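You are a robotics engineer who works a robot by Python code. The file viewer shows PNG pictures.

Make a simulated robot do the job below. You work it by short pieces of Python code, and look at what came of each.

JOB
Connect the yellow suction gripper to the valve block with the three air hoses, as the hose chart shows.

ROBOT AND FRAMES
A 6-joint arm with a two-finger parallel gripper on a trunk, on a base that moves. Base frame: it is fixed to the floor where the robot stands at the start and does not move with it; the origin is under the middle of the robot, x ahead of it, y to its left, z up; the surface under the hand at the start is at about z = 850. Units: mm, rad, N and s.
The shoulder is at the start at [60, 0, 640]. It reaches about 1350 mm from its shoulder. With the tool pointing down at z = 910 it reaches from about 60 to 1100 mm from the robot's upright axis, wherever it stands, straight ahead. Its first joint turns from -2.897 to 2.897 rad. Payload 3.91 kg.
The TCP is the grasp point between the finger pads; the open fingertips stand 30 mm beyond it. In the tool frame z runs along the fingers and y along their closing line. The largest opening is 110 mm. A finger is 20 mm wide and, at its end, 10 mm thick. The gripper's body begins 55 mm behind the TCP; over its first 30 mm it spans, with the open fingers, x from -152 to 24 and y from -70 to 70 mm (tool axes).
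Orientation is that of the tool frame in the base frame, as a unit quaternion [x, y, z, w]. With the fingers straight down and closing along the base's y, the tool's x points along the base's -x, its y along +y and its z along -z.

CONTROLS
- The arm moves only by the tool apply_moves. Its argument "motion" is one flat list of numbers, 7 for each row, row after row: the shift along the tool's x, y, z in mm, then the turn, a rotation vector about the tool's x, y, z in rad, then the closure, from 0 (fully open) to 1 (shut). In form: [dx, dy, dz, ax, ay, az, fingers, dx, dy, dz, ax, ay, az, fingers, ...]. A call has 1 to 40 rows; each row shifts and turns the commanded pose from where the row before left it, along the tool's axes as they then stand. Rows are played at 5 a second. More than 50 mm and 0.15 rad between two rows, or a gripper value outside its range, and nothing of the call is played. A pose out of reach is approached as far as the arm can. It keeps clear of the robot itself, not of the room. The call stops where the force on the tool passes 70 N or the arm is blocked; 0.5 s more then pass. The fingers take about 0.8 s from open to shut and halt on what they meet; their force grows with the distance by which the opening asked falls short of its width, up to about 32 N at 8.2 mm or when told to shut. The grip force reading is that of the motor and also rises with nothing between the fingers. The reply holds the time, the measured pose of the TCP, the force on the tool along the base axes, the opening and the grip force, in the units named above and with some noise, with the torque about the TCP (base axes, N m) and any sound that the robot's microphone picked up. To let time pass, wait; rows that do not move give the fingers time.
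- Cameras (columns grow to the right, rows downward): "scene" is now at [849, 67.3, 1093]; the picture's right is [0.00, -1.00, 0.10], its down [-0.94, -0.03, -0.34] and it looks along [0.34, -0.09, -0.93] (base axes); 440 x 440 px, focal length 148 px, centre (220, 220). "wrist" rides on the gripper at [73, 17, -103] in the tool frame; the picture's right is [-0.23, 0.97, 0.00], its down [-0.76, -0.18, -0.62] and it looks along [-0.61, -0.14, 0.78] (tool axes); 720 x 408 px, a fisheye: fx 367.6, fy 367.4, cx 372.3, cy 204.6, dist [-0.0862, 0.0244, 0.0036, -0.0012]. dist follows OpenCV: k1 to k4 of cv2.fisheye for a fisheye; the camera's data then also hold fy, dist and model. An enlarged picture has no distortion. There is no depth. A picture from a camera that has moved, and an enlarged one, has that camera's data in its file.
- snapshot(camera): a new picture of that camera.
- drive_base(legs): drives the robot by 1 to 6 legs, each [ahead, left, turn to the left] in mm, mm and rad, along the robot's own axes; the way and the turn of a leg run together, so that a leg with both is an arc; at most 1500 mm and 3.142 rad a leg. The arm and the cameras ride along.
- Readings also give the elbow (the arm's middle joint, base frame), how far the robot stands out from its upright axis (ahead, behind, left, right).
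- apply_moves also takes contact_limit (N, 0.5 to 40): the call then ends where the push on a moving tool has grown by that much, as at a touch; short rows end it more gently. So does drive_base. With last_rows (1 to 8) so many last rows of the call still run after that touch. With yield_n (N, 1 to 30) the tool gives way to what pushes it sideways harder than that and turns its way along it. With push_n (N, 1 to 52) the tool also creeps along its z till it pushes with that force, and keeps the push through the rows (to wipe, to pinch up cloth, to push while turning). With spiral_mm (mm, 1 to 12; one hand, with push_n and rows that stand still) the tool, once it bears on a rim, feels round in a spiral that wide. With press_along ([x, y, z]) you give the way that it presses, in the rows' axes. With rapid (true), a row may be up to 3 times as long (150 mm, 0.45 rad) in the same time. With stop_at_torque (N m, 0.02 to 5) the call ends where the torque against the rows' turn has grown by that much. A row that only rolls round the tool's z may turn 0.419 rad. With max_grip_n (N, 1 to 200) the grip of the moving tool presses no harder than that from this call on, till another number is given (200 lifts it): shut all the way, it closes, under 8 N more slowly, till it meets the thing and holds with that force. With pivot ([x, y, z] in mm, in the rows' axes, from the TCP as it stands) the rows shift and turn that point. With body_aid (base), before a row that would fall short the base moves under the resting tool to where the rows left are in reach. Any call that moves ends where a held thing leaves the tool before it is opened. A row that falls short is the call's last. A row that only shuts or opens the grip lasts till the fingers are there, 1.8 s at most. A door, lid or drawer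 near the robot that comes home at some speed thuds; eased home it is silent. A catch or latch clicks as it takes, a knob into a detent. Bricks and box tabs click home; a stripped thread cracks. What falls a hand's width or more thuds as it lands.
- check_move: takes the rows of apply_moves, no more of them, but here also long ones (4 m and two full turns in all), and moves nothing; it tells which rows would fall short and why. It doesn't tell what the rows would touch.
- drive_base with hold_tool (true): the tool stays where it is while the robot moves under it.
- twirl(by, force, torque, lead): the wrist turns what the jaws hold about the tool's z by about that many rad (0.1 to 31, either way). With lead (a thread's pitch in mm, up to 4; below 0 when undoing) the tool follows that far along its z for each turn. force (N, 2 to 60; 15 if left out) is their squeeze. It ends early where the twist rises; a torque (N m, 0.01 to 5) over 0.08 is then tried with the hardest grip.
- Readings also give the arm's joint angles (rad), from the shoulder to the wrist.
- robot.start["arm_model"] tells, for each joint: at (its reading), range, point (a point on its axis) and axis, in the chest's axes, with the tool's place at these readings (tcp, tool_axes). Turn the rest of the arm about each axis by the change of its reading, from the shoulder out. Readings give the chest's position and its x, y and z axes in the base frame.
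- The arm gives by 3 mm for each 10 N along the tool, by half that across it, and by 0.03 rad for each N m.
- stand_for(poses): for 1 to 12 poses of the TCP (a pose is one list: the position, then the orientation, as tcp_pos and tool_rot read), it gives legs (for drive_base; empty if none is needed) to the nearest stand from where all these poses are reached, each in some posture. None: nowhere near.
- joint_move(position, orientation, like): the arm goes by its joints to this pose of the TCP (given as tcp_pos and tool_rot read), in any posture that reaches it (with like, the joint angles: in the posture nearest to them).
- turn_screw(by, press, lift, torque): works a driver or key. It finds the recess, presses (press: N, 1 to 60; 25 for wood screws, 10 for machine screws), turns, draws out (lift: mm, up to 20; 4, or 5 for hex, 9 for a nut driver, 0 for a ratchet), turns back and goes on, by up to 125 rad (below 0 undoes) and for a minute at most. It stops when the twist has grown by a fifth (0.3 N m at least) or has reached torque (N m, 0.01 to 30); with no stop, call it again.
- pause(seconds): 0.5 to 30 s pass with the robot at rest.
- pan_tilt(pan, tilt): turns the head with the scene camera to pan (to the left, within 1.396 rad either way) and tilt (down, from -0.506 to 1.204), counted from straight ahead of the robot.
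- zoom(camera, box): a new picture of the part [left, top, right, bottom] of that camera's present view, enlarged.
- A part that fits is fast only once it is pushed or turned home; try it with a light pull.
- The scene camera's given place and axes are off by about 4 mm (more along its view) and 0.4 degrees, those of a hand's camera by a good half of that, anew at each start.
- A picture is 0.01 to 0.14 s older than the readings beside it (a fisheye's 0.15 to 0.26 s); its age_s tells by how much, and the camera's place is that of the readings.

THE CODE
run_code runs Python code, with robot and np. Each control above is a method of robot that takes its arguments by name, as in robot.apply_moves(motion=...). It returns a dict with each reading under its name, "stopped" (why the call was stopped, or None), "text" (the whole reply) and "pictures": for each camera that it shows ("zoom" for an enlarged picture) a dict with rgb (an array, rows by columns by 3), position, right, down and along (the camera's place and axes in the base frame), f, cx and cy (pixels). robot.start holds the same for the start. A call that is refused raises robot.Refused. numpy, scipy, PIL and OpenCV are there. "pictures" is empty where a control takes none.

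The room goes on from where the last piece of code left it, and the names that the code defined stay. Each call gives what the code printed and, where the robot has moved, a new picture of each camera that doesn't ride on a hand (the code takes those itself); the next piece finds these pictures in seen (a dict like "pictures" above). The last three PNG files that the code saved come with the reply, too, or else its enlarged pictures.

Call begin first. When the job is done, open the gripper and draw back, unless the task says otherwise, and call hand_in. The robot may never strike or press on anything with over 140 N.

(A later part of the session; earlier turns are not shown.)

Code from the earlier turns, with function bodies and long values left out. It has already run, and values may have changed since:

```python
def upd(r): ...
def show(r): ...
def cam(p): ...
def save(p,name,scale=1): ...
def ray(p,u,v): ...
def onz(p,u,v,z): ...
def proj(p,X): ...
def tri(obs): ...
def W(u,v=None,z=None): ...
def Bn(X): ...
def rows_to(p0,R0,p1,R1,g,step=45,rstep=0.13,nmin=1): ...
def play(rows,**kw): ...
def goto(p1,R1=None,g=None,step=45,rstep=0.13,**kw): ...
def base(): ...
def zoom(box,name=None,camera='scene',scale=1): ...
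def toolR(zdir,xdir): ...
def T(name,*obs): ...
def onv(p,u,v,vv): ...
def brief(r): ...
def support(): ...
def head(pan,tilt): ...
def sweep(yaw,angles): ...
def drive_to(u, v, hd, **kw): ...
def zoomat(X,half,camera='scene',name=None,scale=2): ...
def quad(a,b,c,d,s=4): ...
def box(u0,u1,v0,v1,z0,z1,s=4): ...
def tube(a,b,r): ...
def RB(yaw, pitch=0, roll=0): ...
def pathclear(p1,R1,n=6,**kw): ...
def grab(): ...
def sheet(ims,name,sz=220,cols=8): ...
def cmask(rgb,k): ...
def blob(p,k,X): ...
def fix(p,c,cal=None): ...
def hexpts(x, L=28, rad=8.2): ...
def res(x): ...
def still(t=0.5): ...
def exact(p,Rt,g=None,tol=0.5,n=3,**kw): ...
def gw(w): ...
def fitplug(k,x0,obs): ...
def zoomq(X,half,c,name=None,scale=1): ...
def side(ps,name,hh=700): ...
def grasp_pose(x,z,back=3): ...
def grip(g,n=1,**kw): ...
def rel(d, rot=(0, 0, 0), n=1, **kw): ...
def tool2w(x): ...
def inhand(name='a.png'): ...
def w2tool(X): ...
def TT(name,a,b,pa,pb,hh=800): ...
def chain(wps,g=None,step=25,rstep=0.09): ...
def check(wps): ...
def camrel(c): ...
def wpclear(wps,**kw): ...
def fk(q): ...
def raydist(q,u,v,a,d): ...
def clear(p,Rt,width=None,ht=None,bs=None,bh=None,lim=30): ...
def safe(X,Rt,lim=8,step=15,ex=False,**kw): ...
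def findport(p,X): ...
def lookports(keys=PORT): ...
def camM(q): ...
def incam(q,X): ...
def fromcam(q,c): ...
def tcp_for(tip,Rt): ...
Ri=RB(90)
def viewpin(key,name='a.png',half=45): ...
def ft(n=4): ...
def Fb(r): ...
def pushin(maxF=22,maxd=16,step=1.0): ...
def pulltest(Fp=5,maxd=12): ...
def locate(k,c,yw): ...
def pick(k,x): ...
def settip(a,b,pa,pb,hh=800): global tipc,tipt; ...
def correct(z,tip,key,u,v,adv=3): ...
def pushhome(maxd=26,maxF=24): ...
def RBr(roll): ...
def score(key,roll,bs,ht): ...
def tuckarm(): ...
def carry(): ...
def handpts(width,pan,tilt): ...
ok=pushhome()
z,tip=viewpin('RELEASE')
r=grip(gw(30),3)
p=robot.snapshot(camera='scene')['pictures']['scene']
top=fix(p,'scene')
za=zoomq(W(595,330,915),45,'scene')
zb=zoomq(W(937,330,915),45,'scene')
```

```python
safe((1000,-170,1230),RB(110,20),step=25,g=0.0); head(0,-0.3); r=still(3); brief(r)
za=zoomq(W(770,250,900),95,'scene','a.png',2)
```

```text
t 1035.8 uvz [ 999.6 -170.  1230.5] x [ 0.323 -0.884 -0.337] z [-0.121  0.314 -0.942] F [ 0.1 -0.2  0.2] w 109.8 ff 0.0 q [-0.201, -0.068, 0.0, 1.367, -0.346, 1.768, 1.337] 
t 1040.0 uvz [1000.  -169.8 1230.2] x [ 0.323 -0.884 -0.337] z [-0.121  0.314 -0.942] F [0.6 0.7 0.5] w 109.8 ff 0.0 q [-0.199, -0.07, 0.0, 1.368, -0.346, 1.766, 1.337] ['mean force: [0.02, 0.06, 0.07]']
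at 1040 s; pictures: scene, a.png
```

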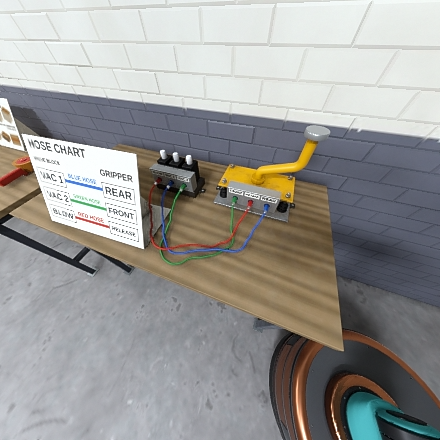

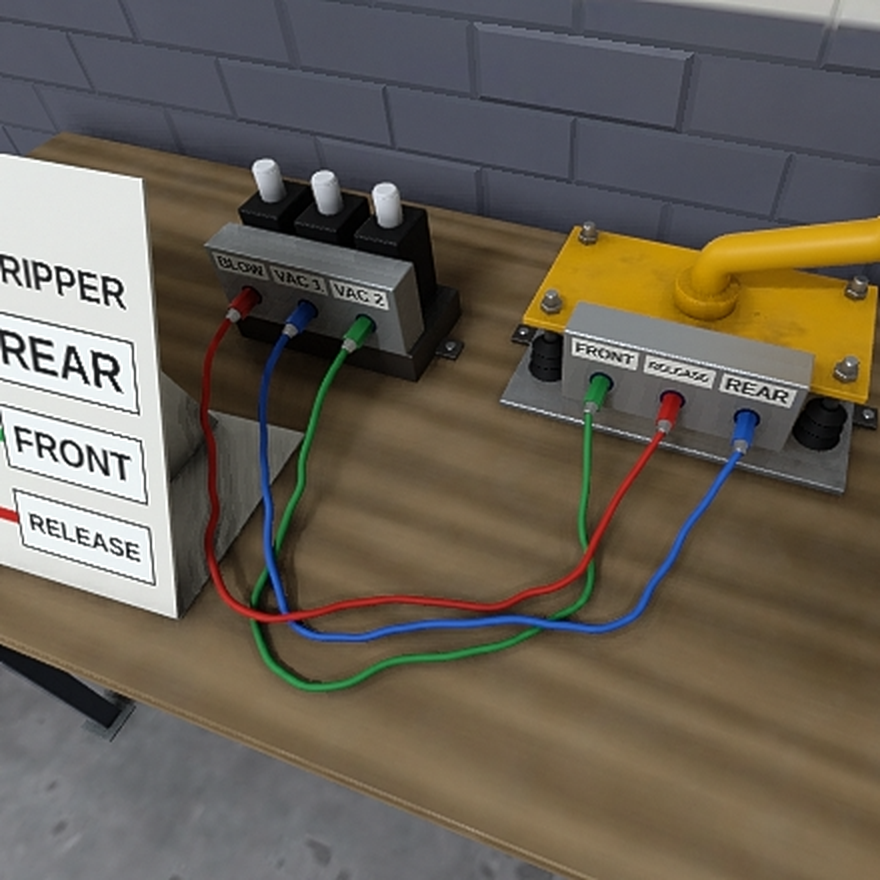

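Request:
hand_in()

```text
Handed in.
```

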